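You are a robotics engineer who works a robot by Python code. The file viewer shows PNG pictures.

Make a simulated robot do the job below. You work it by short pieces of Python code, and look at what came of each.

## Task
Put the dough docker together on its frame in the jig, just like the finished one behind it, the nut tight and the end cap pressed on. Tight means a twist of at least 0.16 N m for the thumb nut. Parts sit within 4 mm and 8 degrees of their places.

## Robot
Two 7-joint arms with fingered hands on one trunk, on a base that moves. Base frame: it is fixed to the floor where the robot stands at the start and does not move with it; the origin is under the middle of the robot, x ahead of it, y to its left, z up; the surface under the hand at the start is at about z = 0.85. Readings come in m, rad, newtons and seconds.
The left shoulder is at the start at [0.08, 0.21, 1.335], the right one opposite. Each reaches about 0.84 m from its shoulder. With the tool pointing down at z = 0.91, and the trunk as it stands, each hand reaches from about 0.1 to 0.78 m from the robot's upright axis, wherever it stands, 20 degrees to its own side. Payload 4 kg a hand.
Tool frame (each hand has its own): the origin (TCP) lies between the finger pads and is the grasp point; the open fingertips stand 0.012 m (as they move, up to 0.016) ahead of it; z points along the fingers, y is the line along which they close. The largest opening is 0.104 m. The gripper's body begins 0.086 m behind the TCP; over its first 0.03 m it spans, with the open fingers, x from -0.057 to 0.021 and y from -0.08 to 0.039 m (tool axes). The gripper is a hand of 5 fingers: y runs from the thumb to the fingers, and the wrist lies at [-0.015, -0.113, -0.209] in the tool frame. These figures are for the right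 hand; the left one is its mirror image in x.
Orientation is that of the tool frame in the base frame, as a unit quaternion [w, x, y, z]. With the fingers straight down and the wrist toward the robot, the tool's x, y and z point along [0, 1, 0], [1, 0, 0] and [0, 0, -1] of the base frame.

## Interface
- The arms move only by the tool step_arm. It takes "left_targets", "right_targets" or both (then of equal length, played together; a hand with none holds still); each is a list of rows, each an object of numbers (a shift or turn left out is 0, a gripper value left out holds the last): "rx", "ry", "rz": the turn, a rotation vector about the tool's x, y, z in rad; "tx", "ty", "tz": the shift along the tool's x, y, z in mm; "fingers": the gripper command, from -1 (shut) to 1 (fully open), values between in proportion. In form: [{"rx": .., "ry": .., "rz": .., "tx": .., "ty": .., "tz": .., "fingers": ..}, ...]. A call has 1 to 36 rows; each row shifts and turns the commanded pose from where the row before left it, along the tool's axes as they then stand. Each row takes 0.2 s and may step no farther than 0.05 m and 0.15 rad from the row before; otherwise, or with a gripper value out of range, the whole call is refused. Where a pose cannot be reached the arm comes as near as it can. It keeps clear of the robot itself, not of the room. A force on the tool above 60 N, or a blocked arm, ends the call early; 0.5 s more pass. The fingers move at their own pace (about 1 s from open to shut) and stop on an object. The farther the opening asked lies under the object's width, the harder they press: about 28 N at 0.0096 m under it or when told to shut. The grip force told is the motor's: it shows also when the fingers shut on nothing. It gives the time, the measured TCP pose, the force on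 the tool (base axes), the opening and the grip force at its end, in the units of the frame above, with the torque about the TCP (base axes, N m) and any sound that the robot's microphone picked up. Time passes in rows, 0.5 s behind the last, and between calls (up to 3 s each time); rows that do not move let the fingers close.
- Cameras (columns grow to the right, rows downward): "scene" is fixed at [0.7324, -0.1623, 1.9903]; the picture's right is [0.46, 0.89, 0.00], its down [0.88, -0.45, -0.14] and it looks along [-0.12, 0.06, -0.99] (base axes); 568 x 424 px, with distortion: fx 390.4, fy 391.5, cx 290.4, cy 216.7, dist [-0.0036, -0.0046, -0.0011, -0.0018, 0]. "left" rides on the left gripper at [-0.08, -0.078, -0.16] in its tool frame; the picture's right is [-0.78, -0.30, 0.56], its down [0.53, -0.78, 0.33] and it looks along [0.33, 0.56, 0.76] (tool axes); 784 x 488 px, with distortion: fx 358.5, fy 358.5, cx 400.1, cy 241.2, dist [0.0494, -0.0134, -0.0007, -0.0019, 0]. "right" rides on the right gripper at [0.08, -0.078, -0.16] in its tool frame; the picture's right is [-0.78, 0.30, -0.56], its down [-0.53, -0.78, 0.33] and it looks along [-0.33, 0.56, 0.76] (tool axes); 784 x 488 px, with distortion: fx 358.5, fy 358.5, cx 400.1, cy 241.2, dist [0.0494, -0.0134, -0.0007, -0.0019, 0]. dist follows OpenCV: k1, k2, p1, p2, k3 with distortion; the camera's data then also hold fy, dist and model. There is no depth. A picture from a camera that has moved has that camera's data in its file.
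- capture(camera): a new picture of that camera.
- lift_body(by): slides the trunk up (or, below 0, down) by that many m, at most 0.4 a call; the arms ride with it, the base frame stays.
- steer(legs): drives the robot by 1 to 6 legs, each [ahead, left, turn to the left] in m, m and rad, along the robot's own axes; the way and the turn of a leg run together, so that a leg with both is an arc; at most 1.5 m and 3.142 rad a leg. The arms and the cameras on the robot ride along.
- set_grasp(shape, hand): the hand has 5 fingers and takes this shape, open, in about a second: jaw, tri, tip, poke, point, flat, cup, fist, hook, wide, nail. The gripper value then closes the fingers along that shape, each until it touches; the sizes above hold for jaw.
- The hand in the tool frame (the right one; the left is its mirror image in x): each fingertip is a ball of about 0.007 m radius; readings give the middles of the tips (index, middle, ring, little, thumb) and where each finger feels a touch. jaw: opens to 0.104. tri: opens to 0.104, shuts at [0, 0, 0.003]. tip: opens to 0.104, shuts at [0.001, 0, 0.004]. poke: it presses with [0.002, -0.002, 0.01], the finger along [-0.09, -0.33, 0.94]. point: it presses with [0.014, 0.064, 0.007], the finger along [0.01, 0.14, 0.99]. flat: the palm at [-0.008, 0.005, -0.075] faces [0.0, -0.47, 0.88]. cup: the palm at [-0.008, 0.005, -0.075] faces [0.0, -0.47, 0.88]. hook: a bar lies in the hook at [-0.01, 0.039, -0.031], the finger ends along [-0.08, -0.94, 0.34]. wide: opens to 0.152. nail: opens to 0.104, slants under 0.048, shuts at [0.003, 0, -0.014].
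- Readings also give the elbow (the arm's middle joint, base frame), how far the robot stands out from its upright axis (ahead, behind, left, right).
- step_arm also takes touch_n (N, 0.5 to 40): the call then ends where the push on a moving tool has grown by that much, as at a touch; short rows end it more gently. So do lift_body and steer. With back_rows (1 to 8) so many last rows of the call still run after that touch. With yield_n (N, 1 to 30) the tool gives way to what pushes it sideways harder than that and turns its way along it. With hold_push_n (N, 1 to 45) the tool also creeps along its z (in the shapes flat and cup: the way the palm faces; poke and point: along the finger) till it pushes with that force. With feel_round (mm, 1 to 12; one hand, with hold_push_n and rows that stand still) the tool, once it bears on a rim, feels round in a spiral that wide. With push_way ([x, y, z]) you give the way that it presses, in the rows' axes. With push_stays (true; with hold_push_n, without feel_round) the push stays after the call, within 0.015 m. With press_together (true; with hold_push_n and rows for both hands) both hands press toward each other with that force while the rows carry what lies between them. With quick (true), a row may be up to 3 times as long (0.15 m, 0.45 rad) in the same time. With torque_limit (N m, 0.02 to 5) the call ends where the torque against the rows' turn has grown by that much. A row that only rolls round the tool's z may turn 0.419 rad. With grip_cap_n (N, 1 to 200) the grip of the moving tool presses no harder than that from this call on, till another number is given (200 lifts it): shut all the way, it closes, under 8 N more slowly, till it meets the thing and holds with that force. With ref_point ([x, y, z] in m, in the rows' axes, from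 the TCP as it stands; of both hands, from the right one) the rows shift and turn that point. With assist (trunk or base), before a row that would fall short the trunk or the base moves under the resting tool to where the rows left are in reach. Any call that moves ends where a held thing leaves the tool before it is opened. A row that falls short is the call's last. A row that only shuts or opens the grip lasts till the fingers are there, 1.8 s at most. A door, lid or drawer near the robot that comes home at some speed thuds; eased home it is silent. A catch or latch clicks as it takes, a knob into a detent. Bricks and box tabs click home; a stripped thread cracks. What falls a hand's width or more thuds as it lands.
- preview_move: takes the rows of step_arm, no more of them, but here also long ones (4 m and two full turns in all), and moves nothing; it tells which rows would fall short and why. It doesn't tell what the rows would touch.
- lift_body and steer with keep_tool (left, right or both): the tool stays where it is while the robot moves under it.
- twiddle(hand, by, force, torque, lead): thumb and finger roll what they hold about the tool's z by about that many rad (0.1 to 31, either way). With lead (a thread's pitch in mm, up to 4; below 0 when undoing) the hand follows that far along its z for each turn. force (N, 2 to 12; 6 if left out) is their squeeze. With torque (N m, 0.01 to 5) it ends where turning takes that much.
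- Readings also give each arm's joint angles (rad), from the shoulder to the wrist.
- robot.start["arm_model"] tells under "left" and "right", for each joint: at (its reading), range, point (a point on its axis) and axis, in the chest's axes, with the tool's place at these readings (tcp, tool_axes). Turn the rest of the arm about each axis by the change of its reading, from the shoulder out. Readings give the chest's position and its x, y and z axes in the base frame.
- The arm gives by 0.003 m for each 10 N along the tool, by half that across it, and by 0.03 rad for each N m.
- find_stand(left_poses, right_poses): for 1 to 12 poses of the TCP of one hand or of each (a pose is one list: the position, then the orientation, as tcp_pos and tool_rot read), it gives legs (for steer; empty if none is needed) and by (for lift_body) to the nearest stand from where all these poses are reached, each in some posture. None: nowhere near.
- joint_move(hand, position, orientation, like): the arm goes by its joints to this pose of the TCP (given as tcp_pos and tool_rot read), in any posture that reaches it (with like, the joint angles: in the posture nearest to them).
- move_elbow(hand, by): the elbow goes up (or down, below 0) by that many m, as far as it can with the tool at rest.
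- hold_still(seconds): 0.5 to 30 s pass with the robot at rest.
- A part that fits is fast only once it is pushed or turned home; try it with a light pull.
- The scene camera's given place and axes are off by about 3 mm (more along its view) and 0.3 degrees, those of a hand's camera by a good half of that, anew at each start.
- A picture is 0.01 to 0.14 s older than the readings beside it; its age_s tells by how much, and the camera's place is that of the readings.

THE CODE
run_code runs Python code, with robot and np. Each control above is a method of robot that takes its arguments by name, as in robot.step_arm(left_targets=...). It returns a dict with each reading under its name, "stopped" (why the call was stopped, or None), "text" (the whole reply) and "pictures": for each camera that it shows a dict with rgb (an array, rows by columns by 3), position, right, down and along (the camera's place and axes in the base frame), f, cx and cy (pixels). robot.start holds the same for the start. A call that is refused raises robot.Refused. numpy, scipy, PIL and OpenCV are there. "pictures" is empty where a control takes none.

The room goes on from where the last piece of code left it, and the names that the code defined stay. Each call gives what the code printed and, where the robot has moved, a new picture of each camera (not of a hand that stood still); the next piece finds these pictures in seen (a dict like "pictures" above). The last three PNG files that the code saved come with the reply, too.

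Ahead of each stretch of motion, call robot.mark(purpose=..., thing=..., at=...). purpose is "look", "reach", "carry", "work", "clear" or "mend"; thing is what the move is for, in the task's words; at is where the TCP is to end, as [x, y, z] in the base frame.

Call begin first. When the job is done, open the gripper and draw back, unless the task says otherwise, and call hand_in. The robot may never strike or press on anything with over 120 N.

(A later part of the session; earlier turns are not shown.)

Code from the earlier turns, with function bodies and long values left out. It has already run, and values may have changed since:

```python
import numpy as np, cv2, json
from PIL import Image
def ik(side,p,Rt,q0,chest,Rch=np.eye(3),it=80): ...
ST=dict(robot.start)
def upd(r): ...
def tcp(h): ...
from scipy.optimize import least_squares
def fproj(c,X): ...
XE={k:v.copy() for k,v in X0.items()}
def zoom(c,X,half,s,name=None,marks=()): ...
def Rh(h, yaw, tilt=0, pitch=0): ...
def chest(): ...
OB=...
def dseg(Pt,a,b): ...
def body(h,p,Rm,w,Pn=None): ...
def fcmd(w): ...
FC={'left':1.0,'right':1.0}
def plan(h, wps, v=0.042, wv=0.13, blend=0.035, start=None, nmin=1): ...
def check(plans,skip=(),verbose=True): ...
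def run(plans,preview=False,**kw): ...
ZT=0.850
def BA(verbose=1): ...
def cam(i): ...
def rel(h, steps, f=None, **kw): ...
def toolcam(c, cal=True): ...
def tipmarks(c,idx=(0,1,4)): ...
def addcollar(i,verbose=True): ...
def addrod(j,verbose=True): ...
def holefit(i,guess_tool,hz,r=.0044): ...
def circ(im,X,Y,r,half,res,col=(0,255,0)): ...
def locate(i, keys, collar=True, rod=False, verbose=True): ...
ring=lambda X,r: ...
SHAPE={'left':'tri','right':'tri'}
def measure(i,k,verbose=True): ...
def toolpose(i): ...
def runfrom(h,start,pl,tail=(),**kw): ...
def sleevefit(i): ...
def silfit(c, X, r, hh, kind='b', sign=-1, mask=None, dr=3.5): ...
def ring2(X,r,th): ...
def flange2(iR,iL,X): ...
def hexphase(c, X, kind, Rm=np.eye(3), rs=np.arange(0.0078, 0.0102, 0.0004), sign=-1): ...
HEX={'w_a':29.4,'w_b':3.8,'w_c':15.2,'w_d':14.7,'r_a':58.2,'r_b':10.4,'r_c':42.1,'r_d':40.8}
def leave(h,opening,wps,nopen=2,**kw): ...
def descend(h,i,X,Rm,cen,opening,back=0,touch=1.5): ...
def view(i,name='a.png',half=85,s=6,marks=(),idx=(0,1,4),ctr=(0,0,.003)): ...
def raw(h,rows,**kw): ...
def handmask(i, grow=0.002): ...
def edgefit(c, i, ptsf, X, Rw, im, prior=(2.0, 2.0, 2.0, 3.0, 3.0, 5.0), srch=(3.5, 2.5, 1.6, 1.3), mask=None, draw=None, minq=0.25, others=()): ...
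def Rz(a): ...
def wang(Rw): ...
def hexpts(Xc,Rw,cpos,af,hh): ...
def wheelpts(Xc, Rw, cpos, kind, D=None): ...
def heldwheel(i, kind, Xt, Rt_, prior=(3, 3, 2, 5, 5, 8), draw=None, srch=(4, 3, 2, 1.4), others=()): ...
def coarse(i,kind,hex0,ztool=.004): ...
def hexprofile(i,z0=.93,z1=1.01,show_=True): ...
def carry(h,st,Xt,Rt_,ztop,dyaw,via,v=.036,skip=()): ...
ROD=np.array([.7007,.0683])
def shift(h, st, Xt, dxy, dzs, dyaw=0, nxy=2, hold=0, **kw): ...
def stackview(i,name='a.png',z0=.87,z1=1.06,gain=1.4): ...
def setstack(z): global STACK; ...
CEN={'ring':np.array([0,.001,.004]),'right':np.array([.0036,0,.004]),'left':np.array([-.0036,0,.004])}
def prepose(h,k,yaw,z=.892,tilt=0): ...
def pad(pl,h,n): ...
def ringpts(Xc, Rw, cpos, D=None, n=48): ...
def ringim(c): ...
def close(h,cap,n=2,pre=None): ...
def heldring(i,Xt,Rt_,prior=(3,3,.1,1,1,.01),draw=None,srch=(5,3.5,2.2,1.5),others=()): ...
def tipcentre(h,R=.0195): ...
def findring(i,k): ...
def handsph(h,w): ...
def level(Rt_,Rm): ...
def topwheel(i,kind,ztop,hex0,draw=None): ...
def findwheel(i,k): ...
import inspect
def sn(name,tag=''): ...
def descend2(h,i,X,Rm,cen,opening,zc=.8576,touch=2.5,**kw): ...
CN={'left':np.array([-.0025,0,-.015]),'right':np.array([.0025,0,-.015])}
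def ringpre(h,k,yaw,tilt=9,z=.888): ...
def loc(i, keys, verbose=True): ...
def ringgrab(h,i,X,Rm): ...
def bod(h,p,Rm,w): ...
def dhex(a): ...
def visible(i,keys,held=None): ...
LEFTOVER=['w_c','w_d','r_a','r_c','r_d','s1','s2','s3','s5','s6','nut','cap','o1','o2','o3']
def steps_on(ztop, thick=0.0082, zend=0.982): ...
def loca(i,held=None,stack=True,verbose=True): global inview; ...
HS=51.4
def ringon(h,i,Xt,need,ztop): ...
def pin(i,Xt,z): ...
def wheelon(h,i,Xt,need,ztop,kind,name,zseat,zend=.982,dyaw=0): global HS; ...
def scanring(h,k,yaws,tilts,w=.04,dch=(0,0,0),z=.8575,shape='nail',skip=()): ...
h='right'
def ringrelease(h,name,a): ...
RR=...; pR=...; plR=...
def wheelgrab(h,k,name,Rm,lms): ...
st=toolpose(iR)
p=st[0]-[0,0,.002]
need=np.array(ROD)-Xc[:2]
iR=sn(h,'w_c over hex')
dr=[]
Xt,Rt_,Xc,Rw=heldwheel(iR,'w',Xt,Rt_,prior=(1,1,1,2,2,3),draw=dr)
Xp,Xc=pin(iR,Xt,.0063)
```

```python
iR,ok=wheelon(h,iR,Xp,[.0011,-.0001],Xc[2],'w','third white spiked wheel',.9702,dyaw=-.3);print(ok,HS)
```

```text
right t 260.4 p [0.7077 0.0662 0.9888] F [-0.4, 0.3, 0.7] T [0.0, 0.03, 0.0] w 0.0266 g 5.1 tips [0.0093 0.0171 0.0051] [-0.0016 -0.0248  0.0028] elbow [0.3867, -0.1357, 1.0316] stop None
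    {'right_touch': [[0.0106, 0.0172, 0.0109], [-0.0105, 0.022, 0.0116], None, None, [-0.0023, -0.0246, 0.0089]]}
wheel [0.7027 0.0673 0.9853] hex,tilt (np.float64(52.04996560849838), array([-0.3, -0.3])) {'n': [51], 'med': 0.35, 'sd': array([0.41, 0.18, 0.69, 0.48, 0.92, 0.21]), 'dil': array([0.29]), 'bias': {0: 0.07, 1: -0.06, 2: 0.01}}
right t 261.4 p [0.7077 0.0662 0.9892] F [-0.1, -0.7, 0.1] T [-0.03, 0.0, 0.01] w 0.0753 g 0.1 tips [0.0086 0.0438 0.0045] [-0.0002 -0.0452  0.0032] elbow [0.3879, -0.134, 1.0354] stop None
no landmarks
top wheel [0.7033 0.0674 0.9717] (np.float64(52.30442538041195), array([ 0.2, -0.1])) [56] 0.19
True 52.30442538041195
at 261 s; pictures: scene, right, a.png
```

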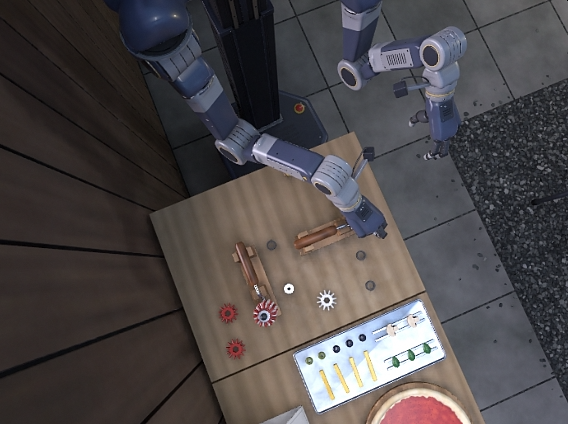

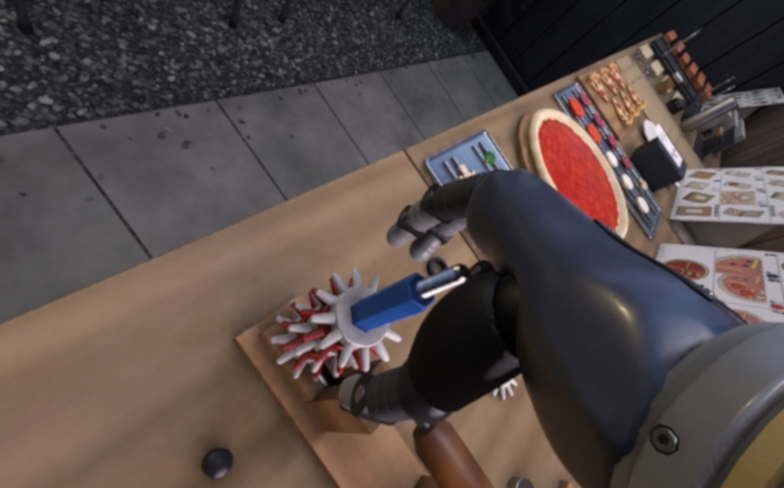

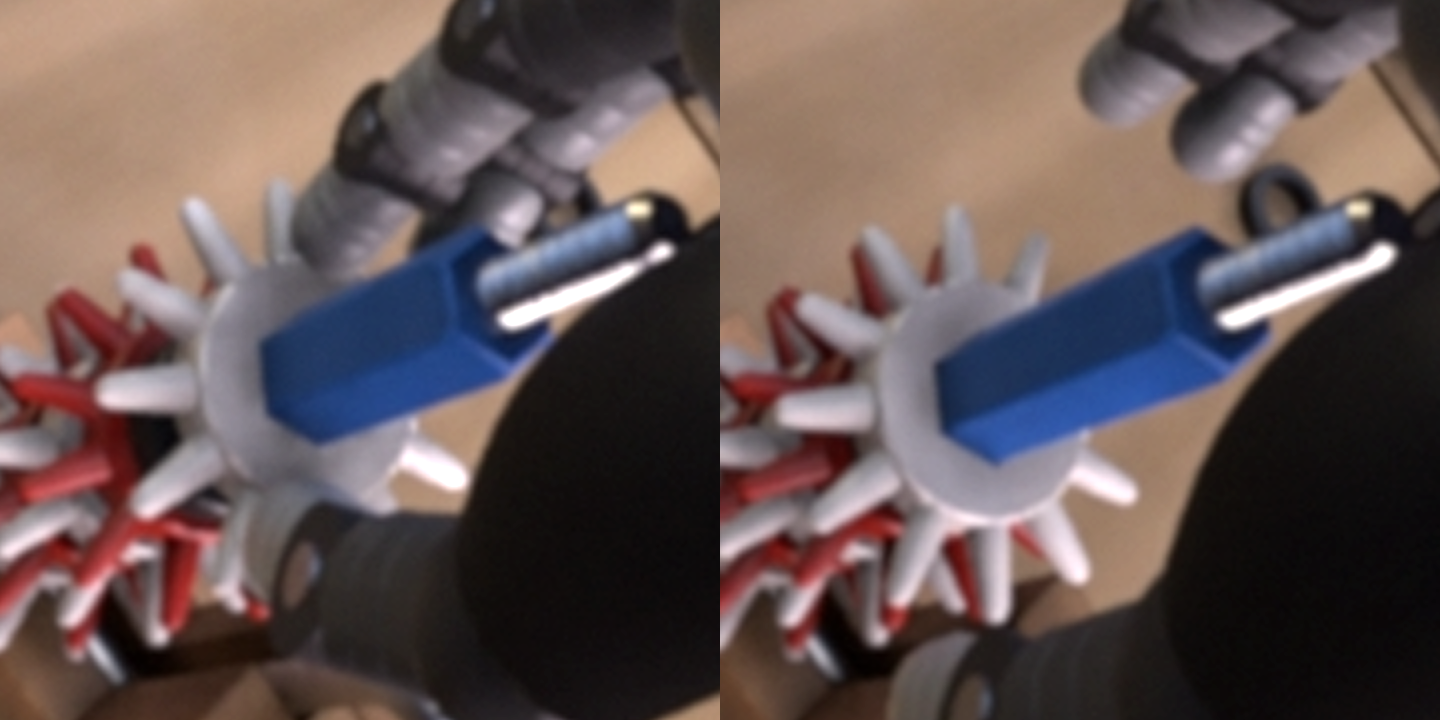

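```python
def boxpts(c,ax,hx,hy,z0,z1,n=14):
    ax=np.array([np.cos(np.radians(ax)),np.sin(np.radians(ax)),0]);ay=np.cross([0,0,1.],ax);P=[]
    V=lambda a,b,z:np.r_[c,0]+ax*hx*a+ay*hy*b+[0,0,z]
    for z in(z0,z1):
        for (a,b),(a2,b2) in(((1,1),(1,-1)),((1,-1),(-1,-1)),((-1,-1),(-1,1)),((-1,1),(1,1))):
            P+=[V(a,b,z)*(1-t)+V(a2,b2,z)*t for t in np.linspace(0,1,n)]
    for a in(1,-1):
        for b in(1,-1):P+=[V(a,b,z) for z in np.linspace(z0,z1,2*n)]
    return np.array(P)
def over(i,ctr,half,s,marks):
    c=cam(i);ms=[m[(m-c['position'])@c['along']>.03] for m in marks];ms=[m for m in ms if len(m)>1]
    return np.clip(zoom(c,np.array(ctr),half,s,marks=ms)[0]*1.4,0,255).astype(np.uint8)
BP=boxpts([.686,-.098],85,.011,.027,.862,.958);BM=boxpts([.638,-.257],-4.7,.011,.027,.862,.958)
Image.fromarray(np.hstack([over(71,[.686,-.098,.91],90,4,[BP]),over(75,[.66,-.098,.89],90,4,[BP])])).save('a.png')
Image.fromarray(np.hstack([over(75,[.638,-.257,.91],120,3,[BM]),over(76,[.638,-.257,.91],120,3,[BM])])).save('b.png')
Image.fromarray(np.hstack([over(97,[.686,-.098,.94],240,1.5,[BP]) if 0 else over(97,[.686,-.098,.94],180,2,[BP]),over(82,[.638,-.257,.87],180,2,[BM])])).save('c.png')
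```

```text
at 261 s; pictures: a.png, b.png, c.png
```

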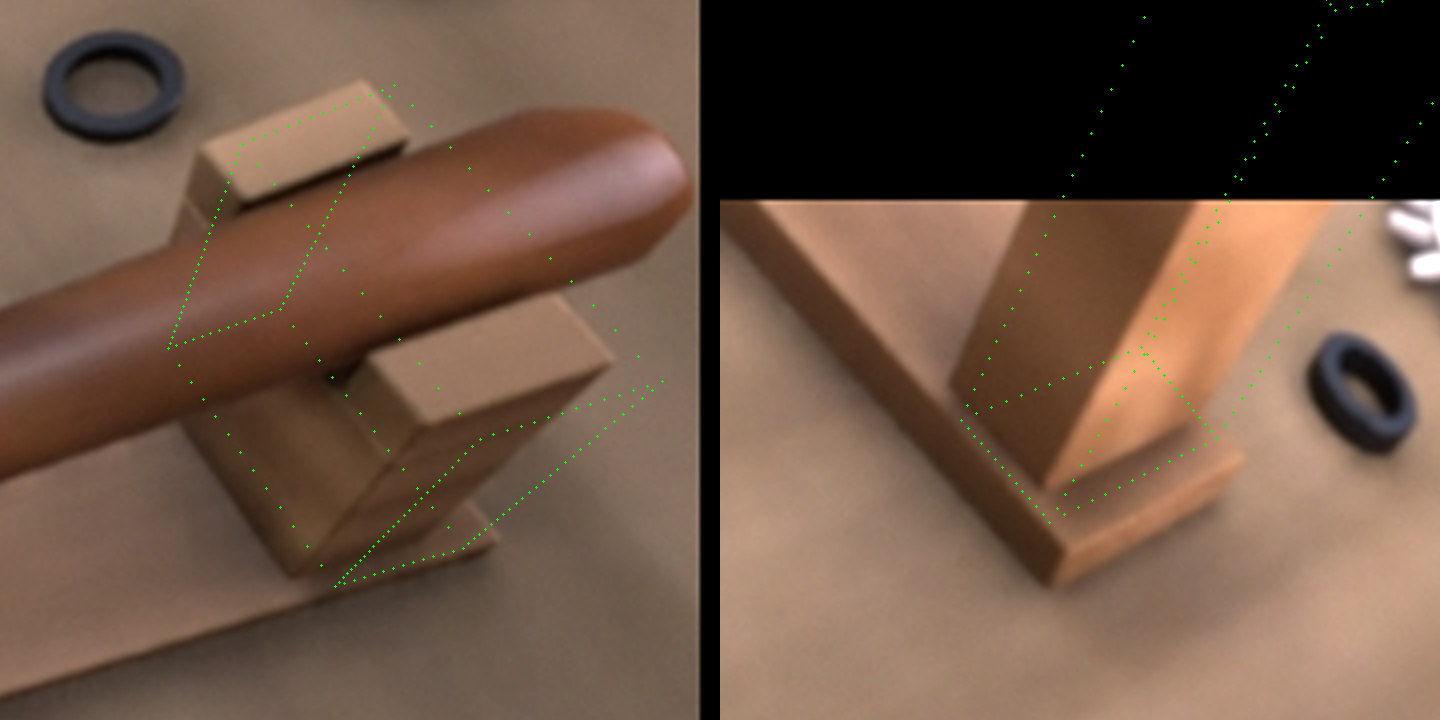

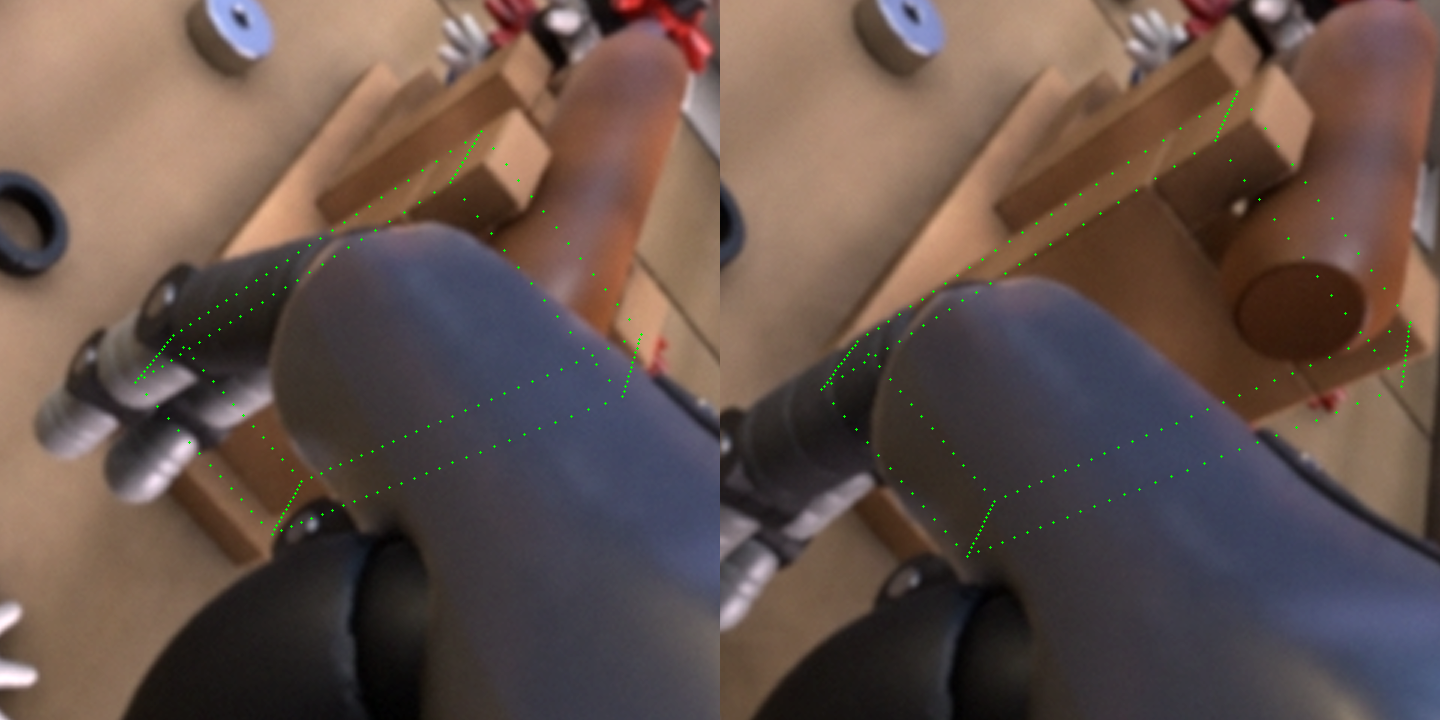

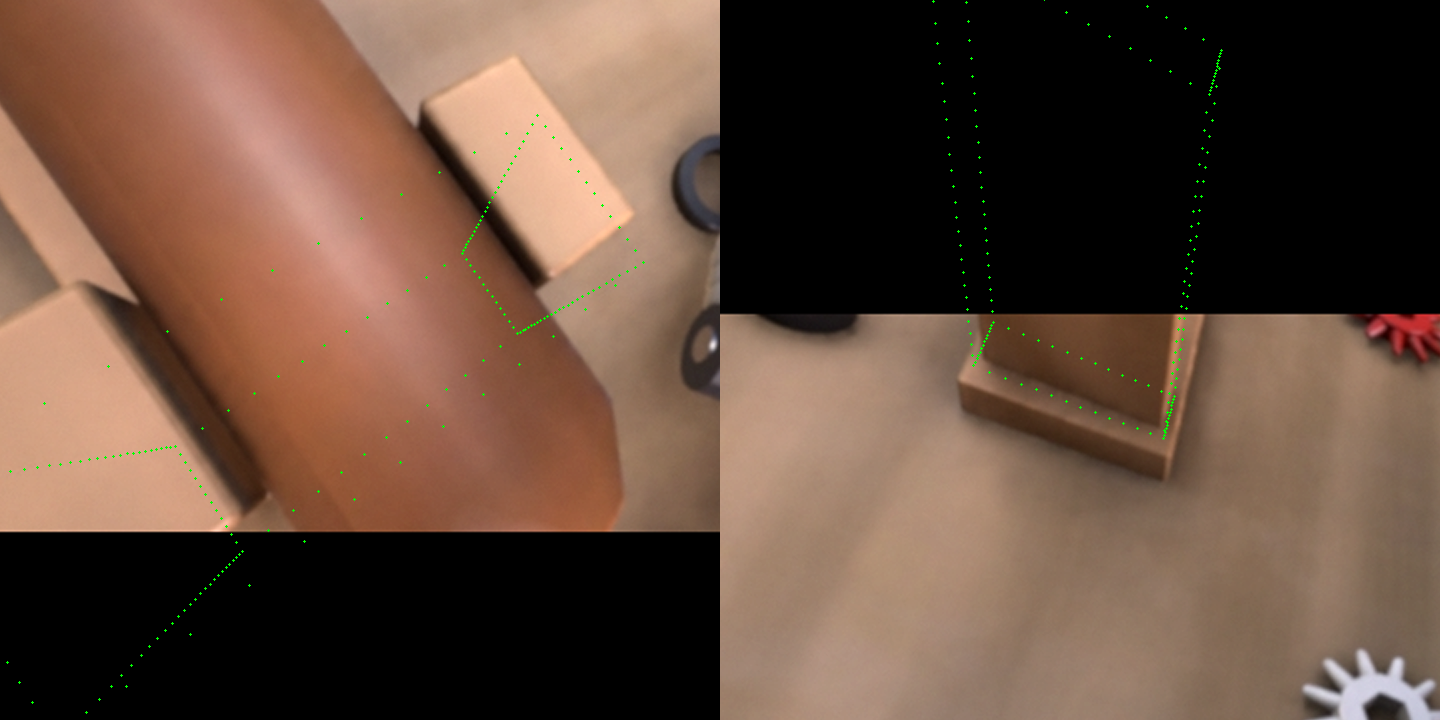

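```python
def croppx(i,ctr,half,s,q):
    u,v=fproj(cam(i),np.array(ctr));return np.array([round(u)-half+(q[0]-(s-1)/2)/s,round(v)-half+(q[1]-(s-1)/2)/s])
def tri3(obs,X0):
    o=least_squares(lambda X:np.concatenate([fproj(cam(i),X)-uv for i,uv in obs]),np.array(X0,float));return o.x,np.abs(o.fun).max()
def onz(i,uv,z,X0):
    o=least_squares(lambda X:fproj(cam(i),np.r_[X,z])-uv,np.array(X0[:2],float));return np.r_[o.x,z]
c71=[.686,-.098,.91];c97=[.686,-.098,.94];F=[]
for a,b in(((201,150),(516,57)),((361,79),(633,213)),((410,137),(546,277)),((243,201),(422,103))):
    X,e=tri3([(71,croppx(71,c71,90,4,a)),(97,croppx(97,c97,180,2,b))],[.7,-.1,.96]);F.append(X);print(X,round(e,1))
zt=np.mean([f[2] for f in F])
N=[onz(71,croppx(71,c71,90,4,a),zt,[.67,-.1]) for a in((370,355),(558,292),(613,364),(430,422))];print(np.array(N))
cm=[.638,-.257,.91]
for a,b in(((512,108),(1274-720,64)),((551,155),(1311-720,112)),((522,213),(1293-720,176)),((479,162),(1247-720,121))):
    print(onz(75,croppx(75,cm,120,3,a),zt,[.64,-.24]),onz(76,croppx(76,cm,120,3,b),zt,[.64,-.24]))
print(handsph('left',.04).round(3)) if 0 else None
old=SHAPE['left'];SHAPE['left']='nail';print(handsph('left',.04).round(3));SHAPE['left']=old
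```

```text
[ 0.715  -0.083   0.9619] 0.8
[ 0.713  -0.106   0.9634] 0.4
[ 0.7016 -0.1048  0.9633] 0.2
[ 0.7037 -0.0819  0.9625] 0.0
[[ 0.6752 -0.0799  0.9628]
 [ 0.6731 -0.1036  0.9628]
 [ 0.6617 -0.1017  0.9628]
 [ 0.6638 -0.0796  0.9628]]
[ 0.6572 -0.2324  0.9628] [ 0.6579 -0.2327  0.9628]
[ 0.6571 -0.245   0.9628] [ 0.6579 -0.244   0.9628]
[ 0.6325 -0.2429  0.9628] [ 0.6317 -0.2424  0.9628]
[ 0.6327 -0.2301  0.9628] [ 0.6308 -0.2299  0.9628]
[[-0.002  0.027 -0.014  0.007]
 [-0.002 -0.027 -0.014  0.007]
 [-0.004  0.04  -0.019  0.008]
 [-0.006  0.044 -0.028  0.009]
 [-0.007  0.044 -0.038  0.009]
 [-0.007  0.037 -0.033  0.009]
 [-0.009  0.032 -0.054  0.011]
 [-0.011  0.028 -0.075  0.013]
 [-0.002 -0.042 -0.018  0.009]
 [-0.003 -0.042 -0.032  0.01 ]
 [-0.004 -0.042 -0.045  0.012]
 [-0.004 -0.042 -0.045  0.013]
 [-0.004 -0.043 -0.063  0.015]
 [-0.003 -0.044 -0.082  0.018]
 [-0.003 -0.045 -0.1    0.02 ]
 [ 0.007  0.027 -0.075  0.012]
 [ 0.007  0.028 -0.056  0.011]
 [ 0.008  0.03  -0.038  0.01 ]
 [ 0.008  0.03  -0.038  0.01 ]
 [ 0.009  0.008 -0.034  0.009]
 [ 0.009 -0.005 -0.045  0.008]
 [ 0.026  0.027 -0.075  0.012]
 [ 0.026  0.028 -0.059  0.011]
 [ 0.026  0.03  -0.043  0.01 ]
 [ 0.026  0.03  -0.043  0.01 ]
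 [ 0.025  0.008 -0.039  0.009]
 [ 0.025 -0.005 -0.05   0.008]
 [ 0.046  0.027 -0.075  0.012]
 [ 0.044  0.028 -0.06   0.011]
 [ 0.042  0.03  -0.046  0.01 ]
 [ 0.042  0.03  -0.046  0.01 ]
 [ 0.037  0.008 -0.042  0.009]
 [ 0.037 -0.005 -0.053  0.008]
 [-0.004  0.015 -0.088  0.018]
 [-0.004 -0.005 -0.097  0.018]
 [-0.004 -0.025 -0.106  0.018]
 [-0.004 -0.045 -0.115  0.018]
 [ 0.018  0.015 -0.088  0.018]
 [ 0.018 -0.005 -0.097  0.018]
 [ 0.018 -0.025 -0.106  0.018]
 [ 0.018 -0.045 -0.115  0.018]
 [ 0.04   0.015 -0.088  0.018]
 [ 0.04  -0.005 -0.097  0.018]
 [ 0.04  -0.025 -0.106  0.018]
 [ 0.04  -0.045 -0.115  0.018]
 [ 0.015 -0.054 -0.129  0.035]
 [ 0.015 -0.067 -0.147  0.038]
 [ 0.015 -0.08  -0.165  0.04 ]
 [ 0.035 -0.113 -0.209  0.043]
 [-0.005 -0.113 -0.209  0.043]
 [-0.085 -0.086 -0.171  0.021]
 [-0.05  -0.085 -0.168  0.01 ]]
at 261 s; pictures: none, as the robot has not moved
```

```python
BX={'post':([.6884,-.0926],85,.012,.026,.85,.963),'mpost':([.6424,-.2569],-4.7,.0125,.026,.85,.963),
    'base':([.6965,-.002],85,.114,.029,.85,.862),'mbase':([.733,-.2643],-4.7,.114,.029,.85,.862)}
OB.pop('post',None);OB.pop('mpost',None)
def dbox(C,b):
    c,a,hx,hy,z0,z1=b;L=(C-np.r_[c,(z0+z1)/2])@Rz(a);q=np.abs(L)-[hx,hy,(z1-z0)/2];return np.linalg.norm(np.maximum(q,0),axis=1)+np.minimum(q.max(1),0)
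def clears(h,p,Rm,w,Pn=None,skip=(),other=None):
    C,r,nm=body(h,p,Rm,w,Pn);out=[]
    for k,(a,b,rr) in OB.items():
        if k in skip:continue
        d=dseg(C,a,b)-r-rr;j=d.argmin();out.append((round(float(d[j]),3),k,nm[j]))
    for k,b in BX.items():
        if k in skip:continue
        d=dbox(C,b)-r;j=d.argmin();out.append((round(float(d[j]),3),k,nm[j]))
    d=(C[:,1]-(-0.49-0.075*(C[:,0]-0.52)))-r;j=d.argmin();out.append((round(float(d[j]),3),'wall',nm[j]))
    if 'table' not in skip:
        d=np.where(C[:,0]>0.36,C[:,2]-r-ZT,1);d[:14]=1;j=d.argmin();out.append((round(float(d[j])+.01,3),'table+10',nm[j]))
    if other is not None:
        d=np.linalg.norm(C[:,None]-other[0][None],axis=2)-r[:,None]-other[1][None];j=np.unravel_index(d.argmin(),d.shape);out.append((round(float(d[j]),3),'other '+other[2][j[1]],nm[j[0]]))
    return sorted(out)
def clear(*a,**k):return clears(*a,**k)[0]
vs=inspect.getsource(visible).replace("('rod','core','stack','handle','post','block')","('rod','core','stack','handle','block')");exec(vs)
def scanring(h,k,yaws,tilts,w=.04,dch=(0,0,0),z=.8575,shape='nail',skip=('table',),pitch=0):
    old=SHAPE[h];SHAPE[h]=shape;ch,Rch=chest();ch=ch+dch
    for t in tilts:
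        s=''
        for yw in yaws:
            Rm=Rh(h,yw,t,pitch);p=np.r_[XE[k][:2],z]-Rm@(CN[h] if shape=='nail' else CEN[h] if shape=='tri' else np.array([0,0,.004]));q,e,Pn=ik(h,p,Rm,ST[h+'_joint angles'],ch,Rch,it=150)
            m=clear(h,p,Rm,w,Pn,skip);s+=f' | {yw}:'+(f'X{e*1e3:.0f}' if e>1e-3 else f'e{q[3]:.1f}')+f' {m[0]*1e3:.0f}'+(f' {m[1]}-{m[2]}' if m[0]<.02 else '')
        print(h[0],k,'t',t,s)
    SHAPE[h]=old
scanring('left','s2',[0,15,25,30,35,40,45],[6,9,12,15])
scanring('right','s2',[-90,-75,-60,-45,-30,0,30,60],[9])
Image.fromarray(np.hstack([over(71,[.686,-.098,.91],90,4,[boxpts(*BX['post']),boxpts(*BX['base'],n=40)]),over(77,[.638,-.257,.91],120,3,[boxpts(*BX['mpost']),boxpts(*BX['mbase'],n=40)])])).save('a.png')
```

```text
l s2 t 6  | 0:e0.8 11 handle-hand | 15:e0.6 8 post-hand | 25:e0.5 10 post-hand | 30:e0.4 14 post-hand | 35:e0.2 14 mbase-hand | 40:X2 10 mbase-hand | 45:X9 7 mbase-hand
l s2 t 9  | 0:e0.8 8 post-hand | 15:e0.7 5 post-hand | 25:e0.6 9 post-hand | 30:e0.5 13 post-hand | 35:e0.4 14 mbase-hand | 40:e0.2 10 mbase-hand | 45:X3 7 mbase-hand
l s2 t 12  | 0:e0.9 4 post-hand | 15:e0.8 3 post-hand | 25:e0.6 8 post-hand | 30:e0.6 11 base-hand | 35:e0.5 14 base-hand | 40:e0.3 10 mbase-hand | 45:e0.2 7 mbase-hand
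l s2 t 15  | 0:e0.9 1 post-hand | 15:e0.8 1 post-hand | 25:e0.7 7 base-hand | 30:e0.6 9 base-hand | 35:e0.5 12 base-hand | 40:e0.4 11 mbase-hand | 45:e0.3 7 mbase-hand
r s2 t 9  | -90:e1.3 -3 mpost-hand | -75:e1.5 -0 mpost-hand | -60:e1.6 -5 mpost-hand | -45:e1.6 -13 mpost-hand | -30:e1.7 -24 mpost-hand | 0:e1.6 -24 mpost-hand | 30:e1.5 -29 mhandle-hand | 60:e1.2 -32 mhandle-hand
at 261 s; pictures: a.png
```

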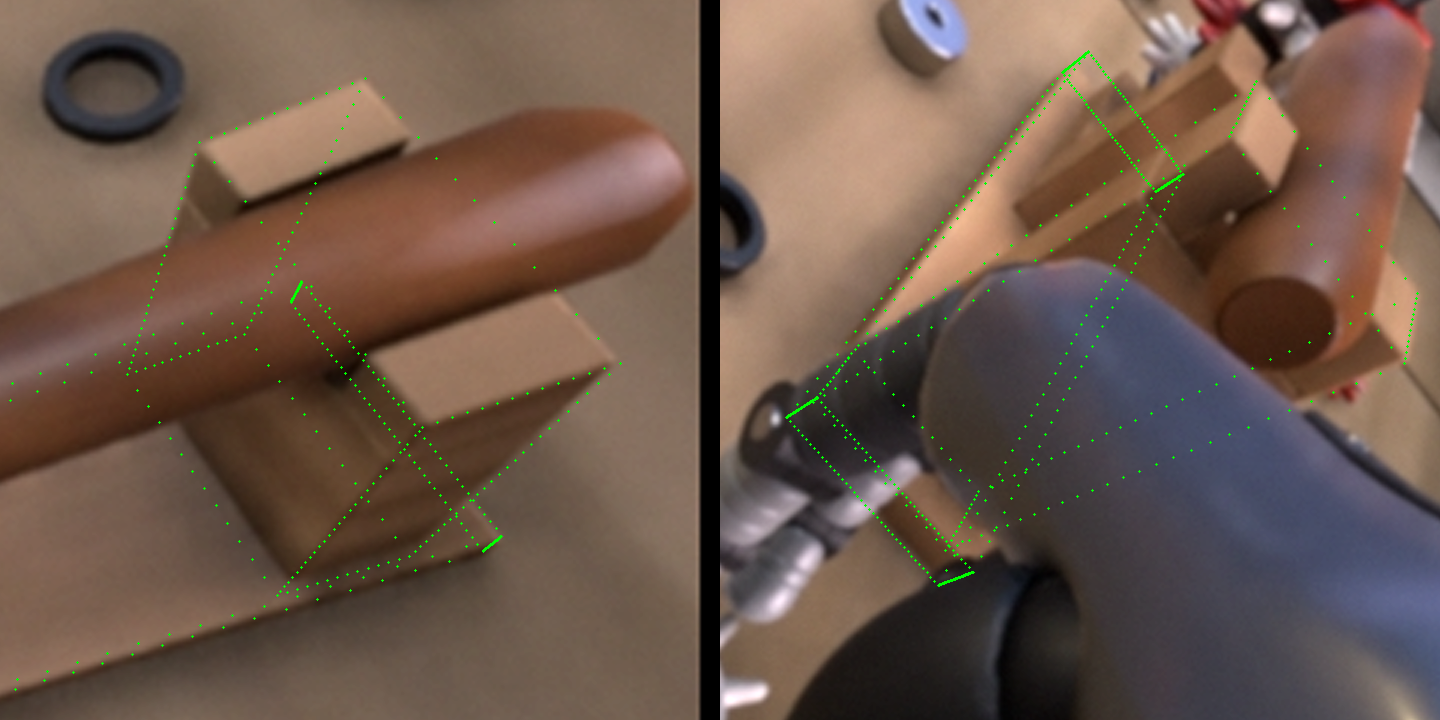

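```python
old=SHAPE['left'];SHAPE['left']='nail'
pL,RL=ringpre('left','s2',33,9,z=.89)
ch,Rch=chest()
for yw in(4.3,-25.7):
    pR,RR,cR=prepose('right','r_c',yw);B,PnR,e=bod('right',pR,RR,.076);print(yw,'right',e,clears('right',pR,RR,.076,PnR)[:2])
    for dz in(-.03,0,.1,.17):
        _,Pn,e=bod('left',pL+[0,0,dz],RL,.04);print('  ',dz,round(e,4),clears('left',pL+[0,0,dz],RL,.04,Pn,('table',),B)[:3])
for pw in([.60,-.37,1.06],[.66,-.38,1.05],[.55,-.36,1.04]):
    RR=Rh('right',4.3);B,PnR,e=bod('right',pw,RR,.076);print(pw,clears('right',np.array(pw),RR,.076,PnR)[:1],[ [c for c in clears('left',pL+[0,0,dz],RL,.04,bod('left',pL+[0,0,dz],RL,.04)[1],('table',),B) if c[1].startswith('other')] for dz in(-.03,.1,.17)])
SHAPE['left']=old
```

```text
4.3 right 6.676370108196051e-05 [(0.031, 'wall', 'wrist'), (0.058, 'roller', 'hand')]
   -0.03 0.0001 [(0.011, 'other fore', 'wrist'), (0.015, 'mbase', 'hand'), (0.016, 'post', 'hand')]
   0 0.0 [(0.013, 'other fore', 'wrist'), (0.016, 'handle', 'hand'), (0.016, 'post', 'hand')]
   0.1 0.0 [(0.035, 'handle', 'hand'), (0.036, 'mpost', 'hand'), (0.041, 'mhandle', 'hand')]
   0.17 0.0001 [(0.086, 'other cam', 'hand'), (0.093, 'handle', 'tip'), (0.095, 'mhandle', 'hand')]
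-25.7 right 1.5322718708481275e-06 [(0.055, 'mcap', 'cam'), (0.055, 'roller', 'cam')]
   -0.03 0.0001 [(-0.021, 'other fore', 'wrist'), (0.015, 'mbase', 'hand'), (0.016, 'post', 'hand')]
   0 0.0 [(-0.019, 'other fore', 'wrist'), (0.016, 'handle', 'hand'), (0.016, 'post', 'hand')]
   0.1 0.0 [(0.018, 'other fore', 'cam'), (0.035, 'handle', 'hand'), (0.036, 'mpost', 'hand')]
   0.17 0.0001 [(0.056, 'other fore', 'hand'), (0.093, 'handle', 'tip'), (0.095, 'mhandle', 'hand')]
[0.6, -0.37, 1.06] [(0.031, 'wall', 'wrist')] [[(0.047, 'other elbow', 'wrist')], [(0.028, 'other cam', 'wrist')], [(0.017, 'other cam', 'wrist')]]
[0.66, -0.38, 1.05] [(0.026, 'wall', 'wrist')] [[(0.03, 'other elbow', 'wrist')], [(0.031, 'other cam', 'wrist')], [(0.005, 'other cam', 'cam')]]
[0.55, -0.36, 1.04] [(0.038, 'wall', 'wrist')] [[(0.046, 'other tip', 'cam')], [(0.041, 'other cam', 'wrist')], [(0.045, 'other cam', 'wrist')]]
at 261 s; pictures: none, as the robot has not moved
```

```python
p0,R0=tcp('right');pW=np.array([.54,-.365,1.03]);RW=Rh('right',-8)
plR=plan('right',[(p0+[0,0,.11],R0,.075),(np.array([.62,-.14,1.10]),Rh('right',5),.076),(pW,RW,.076)],v=.042,blend=.03)
robot.mark(purpose='reach',thing='fifth spacer ring (left hand); the right hand makes room on its way to the third red wheel',at=[float(v) for v in pL])
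upd(robot.set_grasp(shape='nail',hand='left'));SHAPE['left']='nail';FC['left']=1
pL,RL=ringpre('left','s2',33,9,z=.89);pU=pL+[0,0,.135]
plL=plan('left',[(np.array([.57,.10,1.07]),Rh('left',14,9),.045),(pU+[-.02,.03,.03],RL,.038),(pU,RL,.038)],v=.038,blend=.03)
plL=pad(plL,'left',9)
print(len(plR),len(plL))
check({'right':plR,'left':plL},skip=('core','rod'));check({'right':plR[3:],'left':plL[3:]})
plD=plan('left',[(pL,RL,.038),(pL-[0,0,.032],RL,.038)],v=.02,start=(pU,RL))
check({'right':[plR[-1]],'left':plD},skip=('table',))
run({'right':plR,'left':(plL+[(p,R_,fcmd(.038)) for p,R_,f in plD])[:36]},preview=True)
```

```text
16 24
clearance {'right': (0.024, 'other wrist', 'cam', 23), 'left': (0.024, 'other cam', 'wrist', 23)} ik 0.0002 rows 24
clearance {'right': (0.024, 'other wrist', 'cam', 20), 'left': (0.024, 'other cam', 'wrist', 20)} ik 0.0002 rows 21
clearance {'right': (0.023, 'other wrist', 'cam', 0), 'left': (0.013, 'handle', 'hand', 4)} ik 0.0001 rows 10
every row is in reach
left fingertips at the last pose, as now bent (base frame): [[0.694, -0.153, 0.838], [0.636, -0.171, 0.887], [0.623, -0.158, 0.893], [0.614, -0.149, 0.897], [0.598, -0.215, 0.841]]
right fingertips at the last pose, as now bent (base frame): [[0.585, -0.362, 1.027], [0.583, -0.38, 1.028], [0.53, -0.389, 1.088], [0.526, -0.399, 1.094], [0.496, -0.359, 1.028]]
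at 263 s; pictures: scene, left
```

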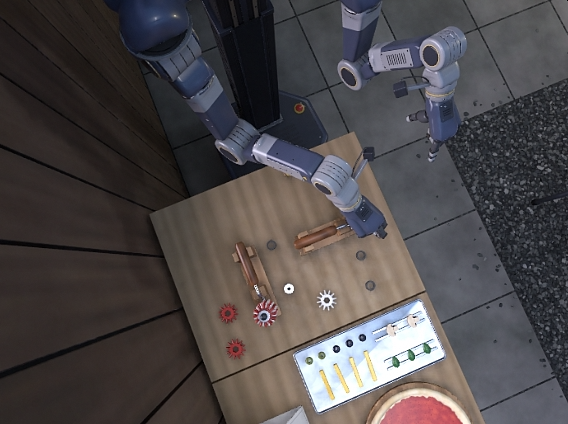

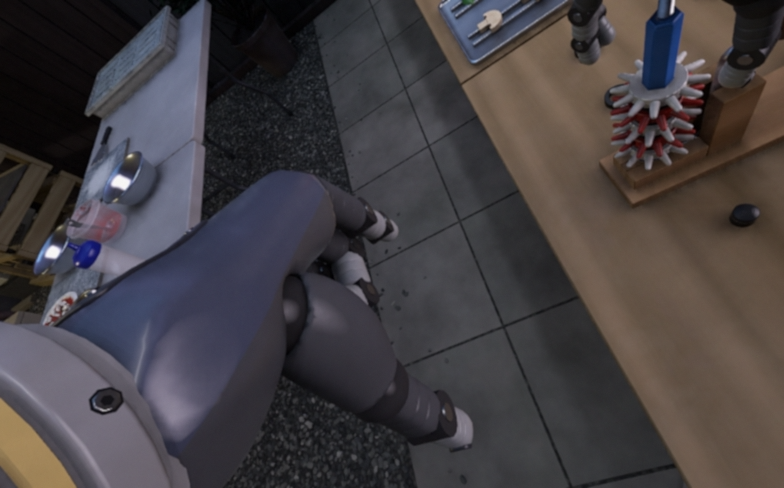

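```python
best=[]
LB=[bod('left',p,R_,.04)[0] for p,R_,f in plL[-6:]+plD]
for x in(.48,.51,.54):
  for y in(-.35,-.365,-.38):
    for yw in(-10,-3,4):
      for z in(.97,1.03):
        pw=np.array([x,y,z]);RW=Rh('right',yw);B,Pn,e=bod('right',pw,RW,.076)
        m=min(clear('right',pw,RW,.076,Pn,(),b)[0] for b in LB[::2]);best.append((m,x,y,z,yw))
print(sorted(best)[::-1][:12])
```

```text
[(0.061, 0.48, -0.35, 0.97, -10), (0.06, 0.48, -0.35, 1.03, -10), (0.056, 0.48, -0.35, 1.03, -3), (0.056, 0.48, -0.35, 0.97, -3), (0.055, 0.48, -0.365, 1.03, -10), (0.055, 0.48, -0.365, 0.97, -10), (0.052, 0.51, -0.35, 0.97, -3), (0.051, 0.51, -0.35, 1.03, -3), (0.045, 0.51, -0.35, 1.03, 4), (0.045, 0.51, -0.35, 0.97, 4), (0.045, 0.51, -0.365, 0.97, -10), (0.044, 0.51, -0.365, 1.03, -3)]
at 263 s; pictures: none, as the robot has not moved
```

```python
pW=np.array([.505,-.35,1.03]);RW=Rh('right',-4)
plR=plan('right',[(p0+[0,0,.11],R0,.075),(np.array([.61,-.13,1.10]),Rh('right',8),.076),(pW,RW,.076)],v=.042,blend=.03)
plL=pad(plan('left',[(np.array([.57,.10,1.07]),Rh('left',14,9),.045),(pU+[-.02,.03,.03],RL,.038),(pU,RL,.038)],v=.038,blend=.03),'left',9)
w,e=check({'right':plR,'left':plL},skip=('core','rod'));w2,e=check({'right':plR[3:],'left':plL[3:]});assert min(w2['right'][0],w2['left'][0])>.02
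run({'right':plR,'left':plL},grip_cap_n=12)
h='left';iL=sn(h,'s2 above');loc(iL,['nut','w_d','r_c','r_d','s2']);XL=findring(iL,'s2')
p,Rm=toolpose(iL);print('cen now',p+Rm@CN[h],ST['left_fingertips'])
Image.fromarray(over(iL,[.66,-.2,.9],160,3,[boxpts(*BX['post']),boxpts(*BX['mpost']),ring(XL,.0136)])).save('a.png')
```

```text
clearance {'right': (0.037, 'stack', 'tip', 0), 'left': (0.053, 'other cam', 'wrist', 23)} ik 0.0002 rows 24
clearance {'right': (0.047, 'rod', 'tip', 0), 'left': (0.053, 'other cam', 'wrist', 20)} ik 0.0002 rows 21
right t 270.8 p [ 0.5049 -0.3504  1.0286] F [0.2, 0.2, 0.0] T [0.02, 0.0, -0.01] w 0.077 g 0.0 tips [0.0092 0.0451 0.0037] [ 0.0004 -0.0457  0.0032] elbow [0.2706, -0.2191, 0.9993] stop None
   off [-0.1 -0.4 -1.4] mm [-0.16  0.01  0.27] deg
left t 270.8 p [ 0.6473 -0.1813  1.007 ] F [-0.6, 0.2, 0.7] T [0.0, 0.02, -0.02] w 0.0391 g 0.2 tips [-0.0022  0.0271 -0.0141] [-0.0012 -0.027  -0.0154] elbow [0.3975, 0.0492, 1.1112] stop None
   off [-0.4  0.3 -2.8] mm [ 0.11  0.32 -0.05] deg
    {"left joints allow a turn about the tool's z of": [3.142, -0.698], "right joints allow a turn about the tool's z of": [1.222, -3.491]}
pic 109 pe [ 0.8 -0.7  0.3 -1.4 -1.1  0.1] chi2 7.8 {'nut': 0.22, 'w_d': 0.11, 's2': 0.17} dropped []
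s2 [ 0.6478 -0.1817  0.8585] 0.19 [76]
cen now [ 0.6475 -0.182   1.0227] [[-0.0022, 0.0271, -0.0141], [0.009, -0.0033, -0.0466], [0.0252, -0.0065, -0.055], [0.0358, -0.0081, -0.0615], [-0.0012, -0.027, -0.0154]]
at 271 s; pictures: scene, right, left, a.png
```

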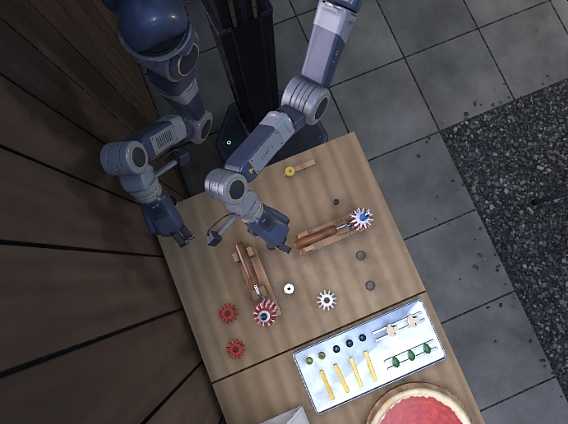

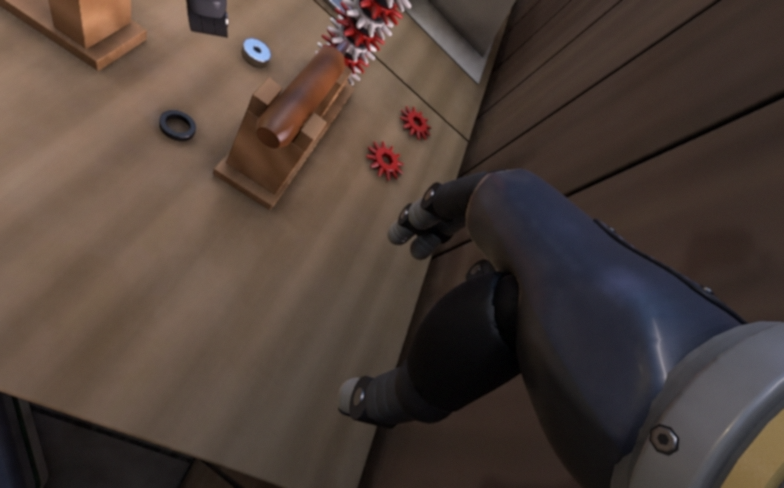

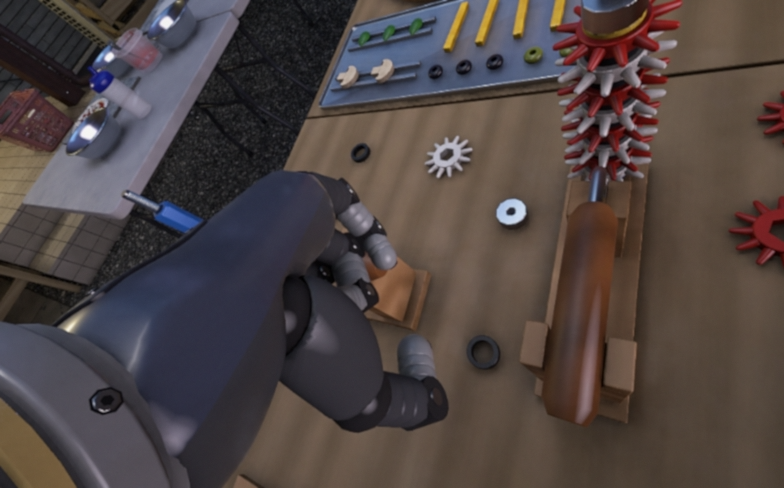

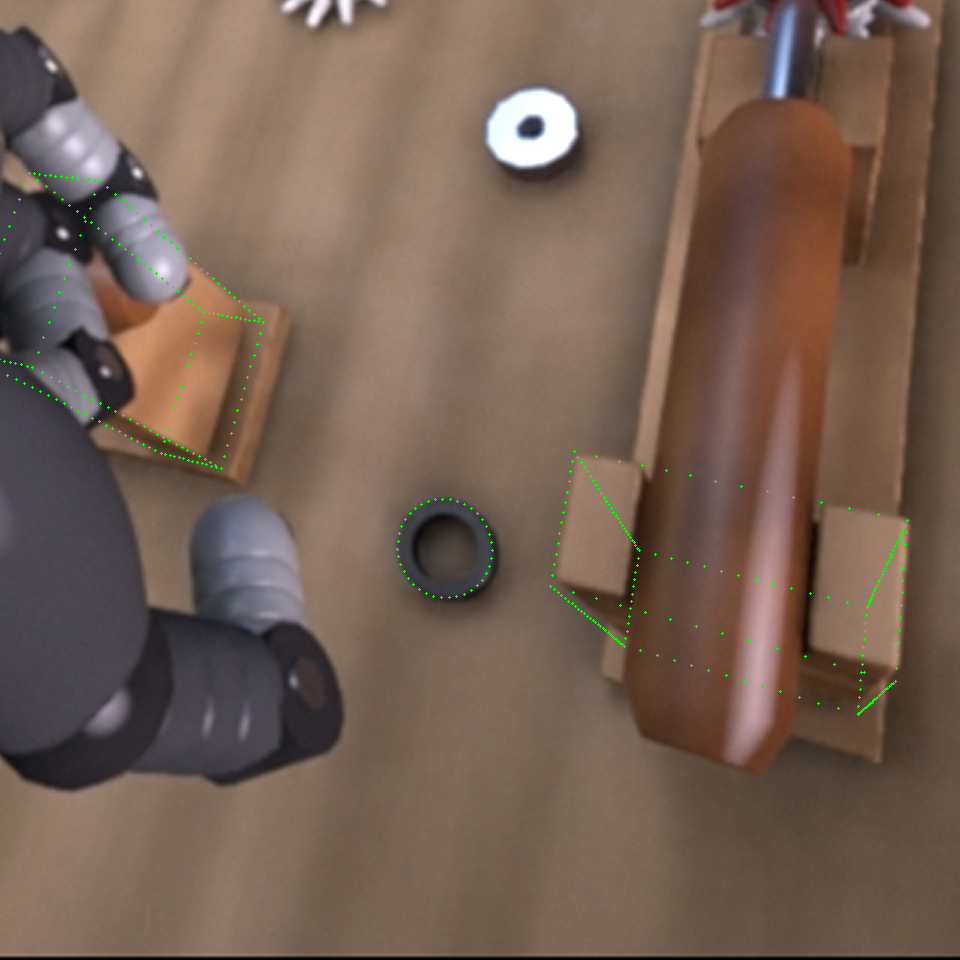

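```python
st=toolpose(iL);tg=np.r_[XL[:2],.889]-RL@CN[h]
pl=plan(h,[(tg,RL,.038)],v=.012,start=st);check({h:pl},skip=('table',))
r=runfrom(h,st,pl,touch_n=4)
iL=sn(h,'s2 pre');loc(iL,['nut','w_d','s6','o1','o2','o3'])
p,Rm=toolpose(iL);print('cen now',p+Rm@CN[h],XL)
Image.fromarray(over(iL,XL,80,5,[boxpts(*BX['mpost']),ring(XL,.0136)])).save('a.png')
iR=sn('right','left between posts')
```

```text
clearance {'left': (0.013, 'handle', 'hand', 7)} ik 0.0002 rows 13
left t 277.1 p [ 0.6459 -0.183   0.8758] F [-0.4, -0.4, -0.5] T [0.0, -0.02, 0.01] w 0.0391 g 0.1 tips [-0.0022  0.0271 -0.0141] [-0.0012 -0.027  -0.0154] elbow [0.3826, 0.0601, 1.0917] stop None
pic 110 pe [ 0.2  0.   0.2 -0.5 -0.8 -0.8] chi2 2.1 {'nut': 0.1, 'w_d': 0.13, 's6': 0.11} dropped []
cen now [ 0.6473 -0.1838  0.8915] [ 0.6478 -0.1817  0.8585]
at 277 s; pictures: scene, left, a.png
```

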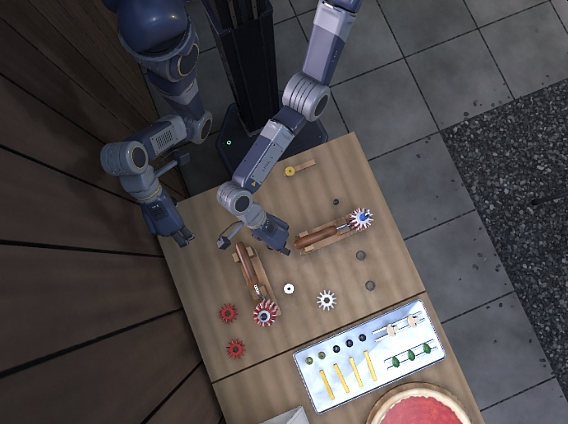

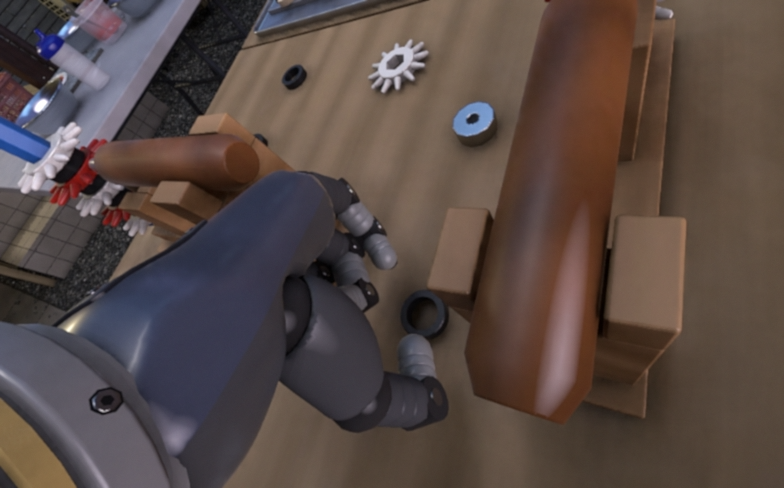

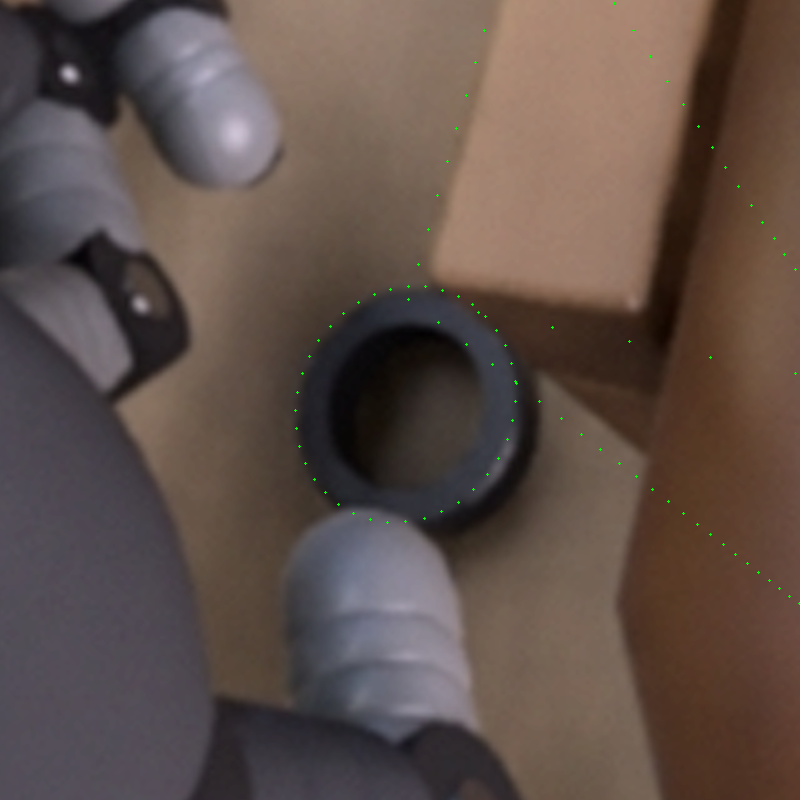

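```python
XL2=findring(iL,'s2');XL=(XL+XL2)/2
robot.mark(purpose='reach',thing='fifth spacer ring',at=[.648,-.1817,.8425])
iL=ringgrab(h,iL,XL-[0,.0003,0],RL)
LEFTOVER.remove('s2')
view(iL,'a.png',half=60,s=6,idx=(0,4),ctr=(0,0,-.012))
loc(iL,['nut','w_d','s6']);p,Rm=toolpose(iL)
Xt,Rt_,Xc,Rw=heldring(iL,Rm.T@(np.r_[XL[:2],.8585]-p),Rm.T,prior=(3,3,.1,1,1,.01));print(Xt)
```

```text
s2 [ 0.6473 -0.1819  0.8585] 0.35 [70]
left t 279.8 p [ 0.6475 -0.1803  0.8424] F [0.0, -0.1, 0.8] T [-0.02, -0.01, -0.03] w 0.0337 g 5.8 tips [-0.0016  0.0214 -0.0143] [-0.001  -0.0219 -0.0158] elbow [0.383, 0.0576, 1.0939] stop stopped in row 11 (left hand): the force on the tool changed by as much as was asked; the commanded pose now lies on the row's line, as far along as the tool got
tip z 0.8567 0.8582 None
left t 281.2 p [ 0.6481 -0.182   0.8431] F [-0.5, -0.9, 2.7] T [0.0, 0.01, 0.02] w 0.0226 g 5.0 tips [-0.0034  0.0183 -0.0136] [-0.0014 -0.0191 -0.0141] elbow [0.3856, 0.0581, 1.0967] stop None
    {'left_touch': [[-0.0031, 0.0139, -0.0132], None, None, None, [-0.0008, -0.0153, -0.0126]]}
pic 112 pe [-0.6 -1.4 -0.2 -0.8 -0.3  1.2] chi2 10.5 {'nut': 0.1, 'w_d': 0.24, 's6': 0.18} dropped []
ring [ 0.6471 -0.1838  0.8585] tilt [ 0.6 -1.7] {'n': [49], 'med': 0.39, 'sd': array([0.12, 0.14, 0.1 , 0.91, 0.75, 0.01]), 'dil': array([-0.1]), 'bias': {0: -0.33, 1: -0.04, 2: -0.0, 3: 0.05}}
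[-0.0037 -0.0011 -0.0154]
at 281 s; pictures: scene, left, a.png
```

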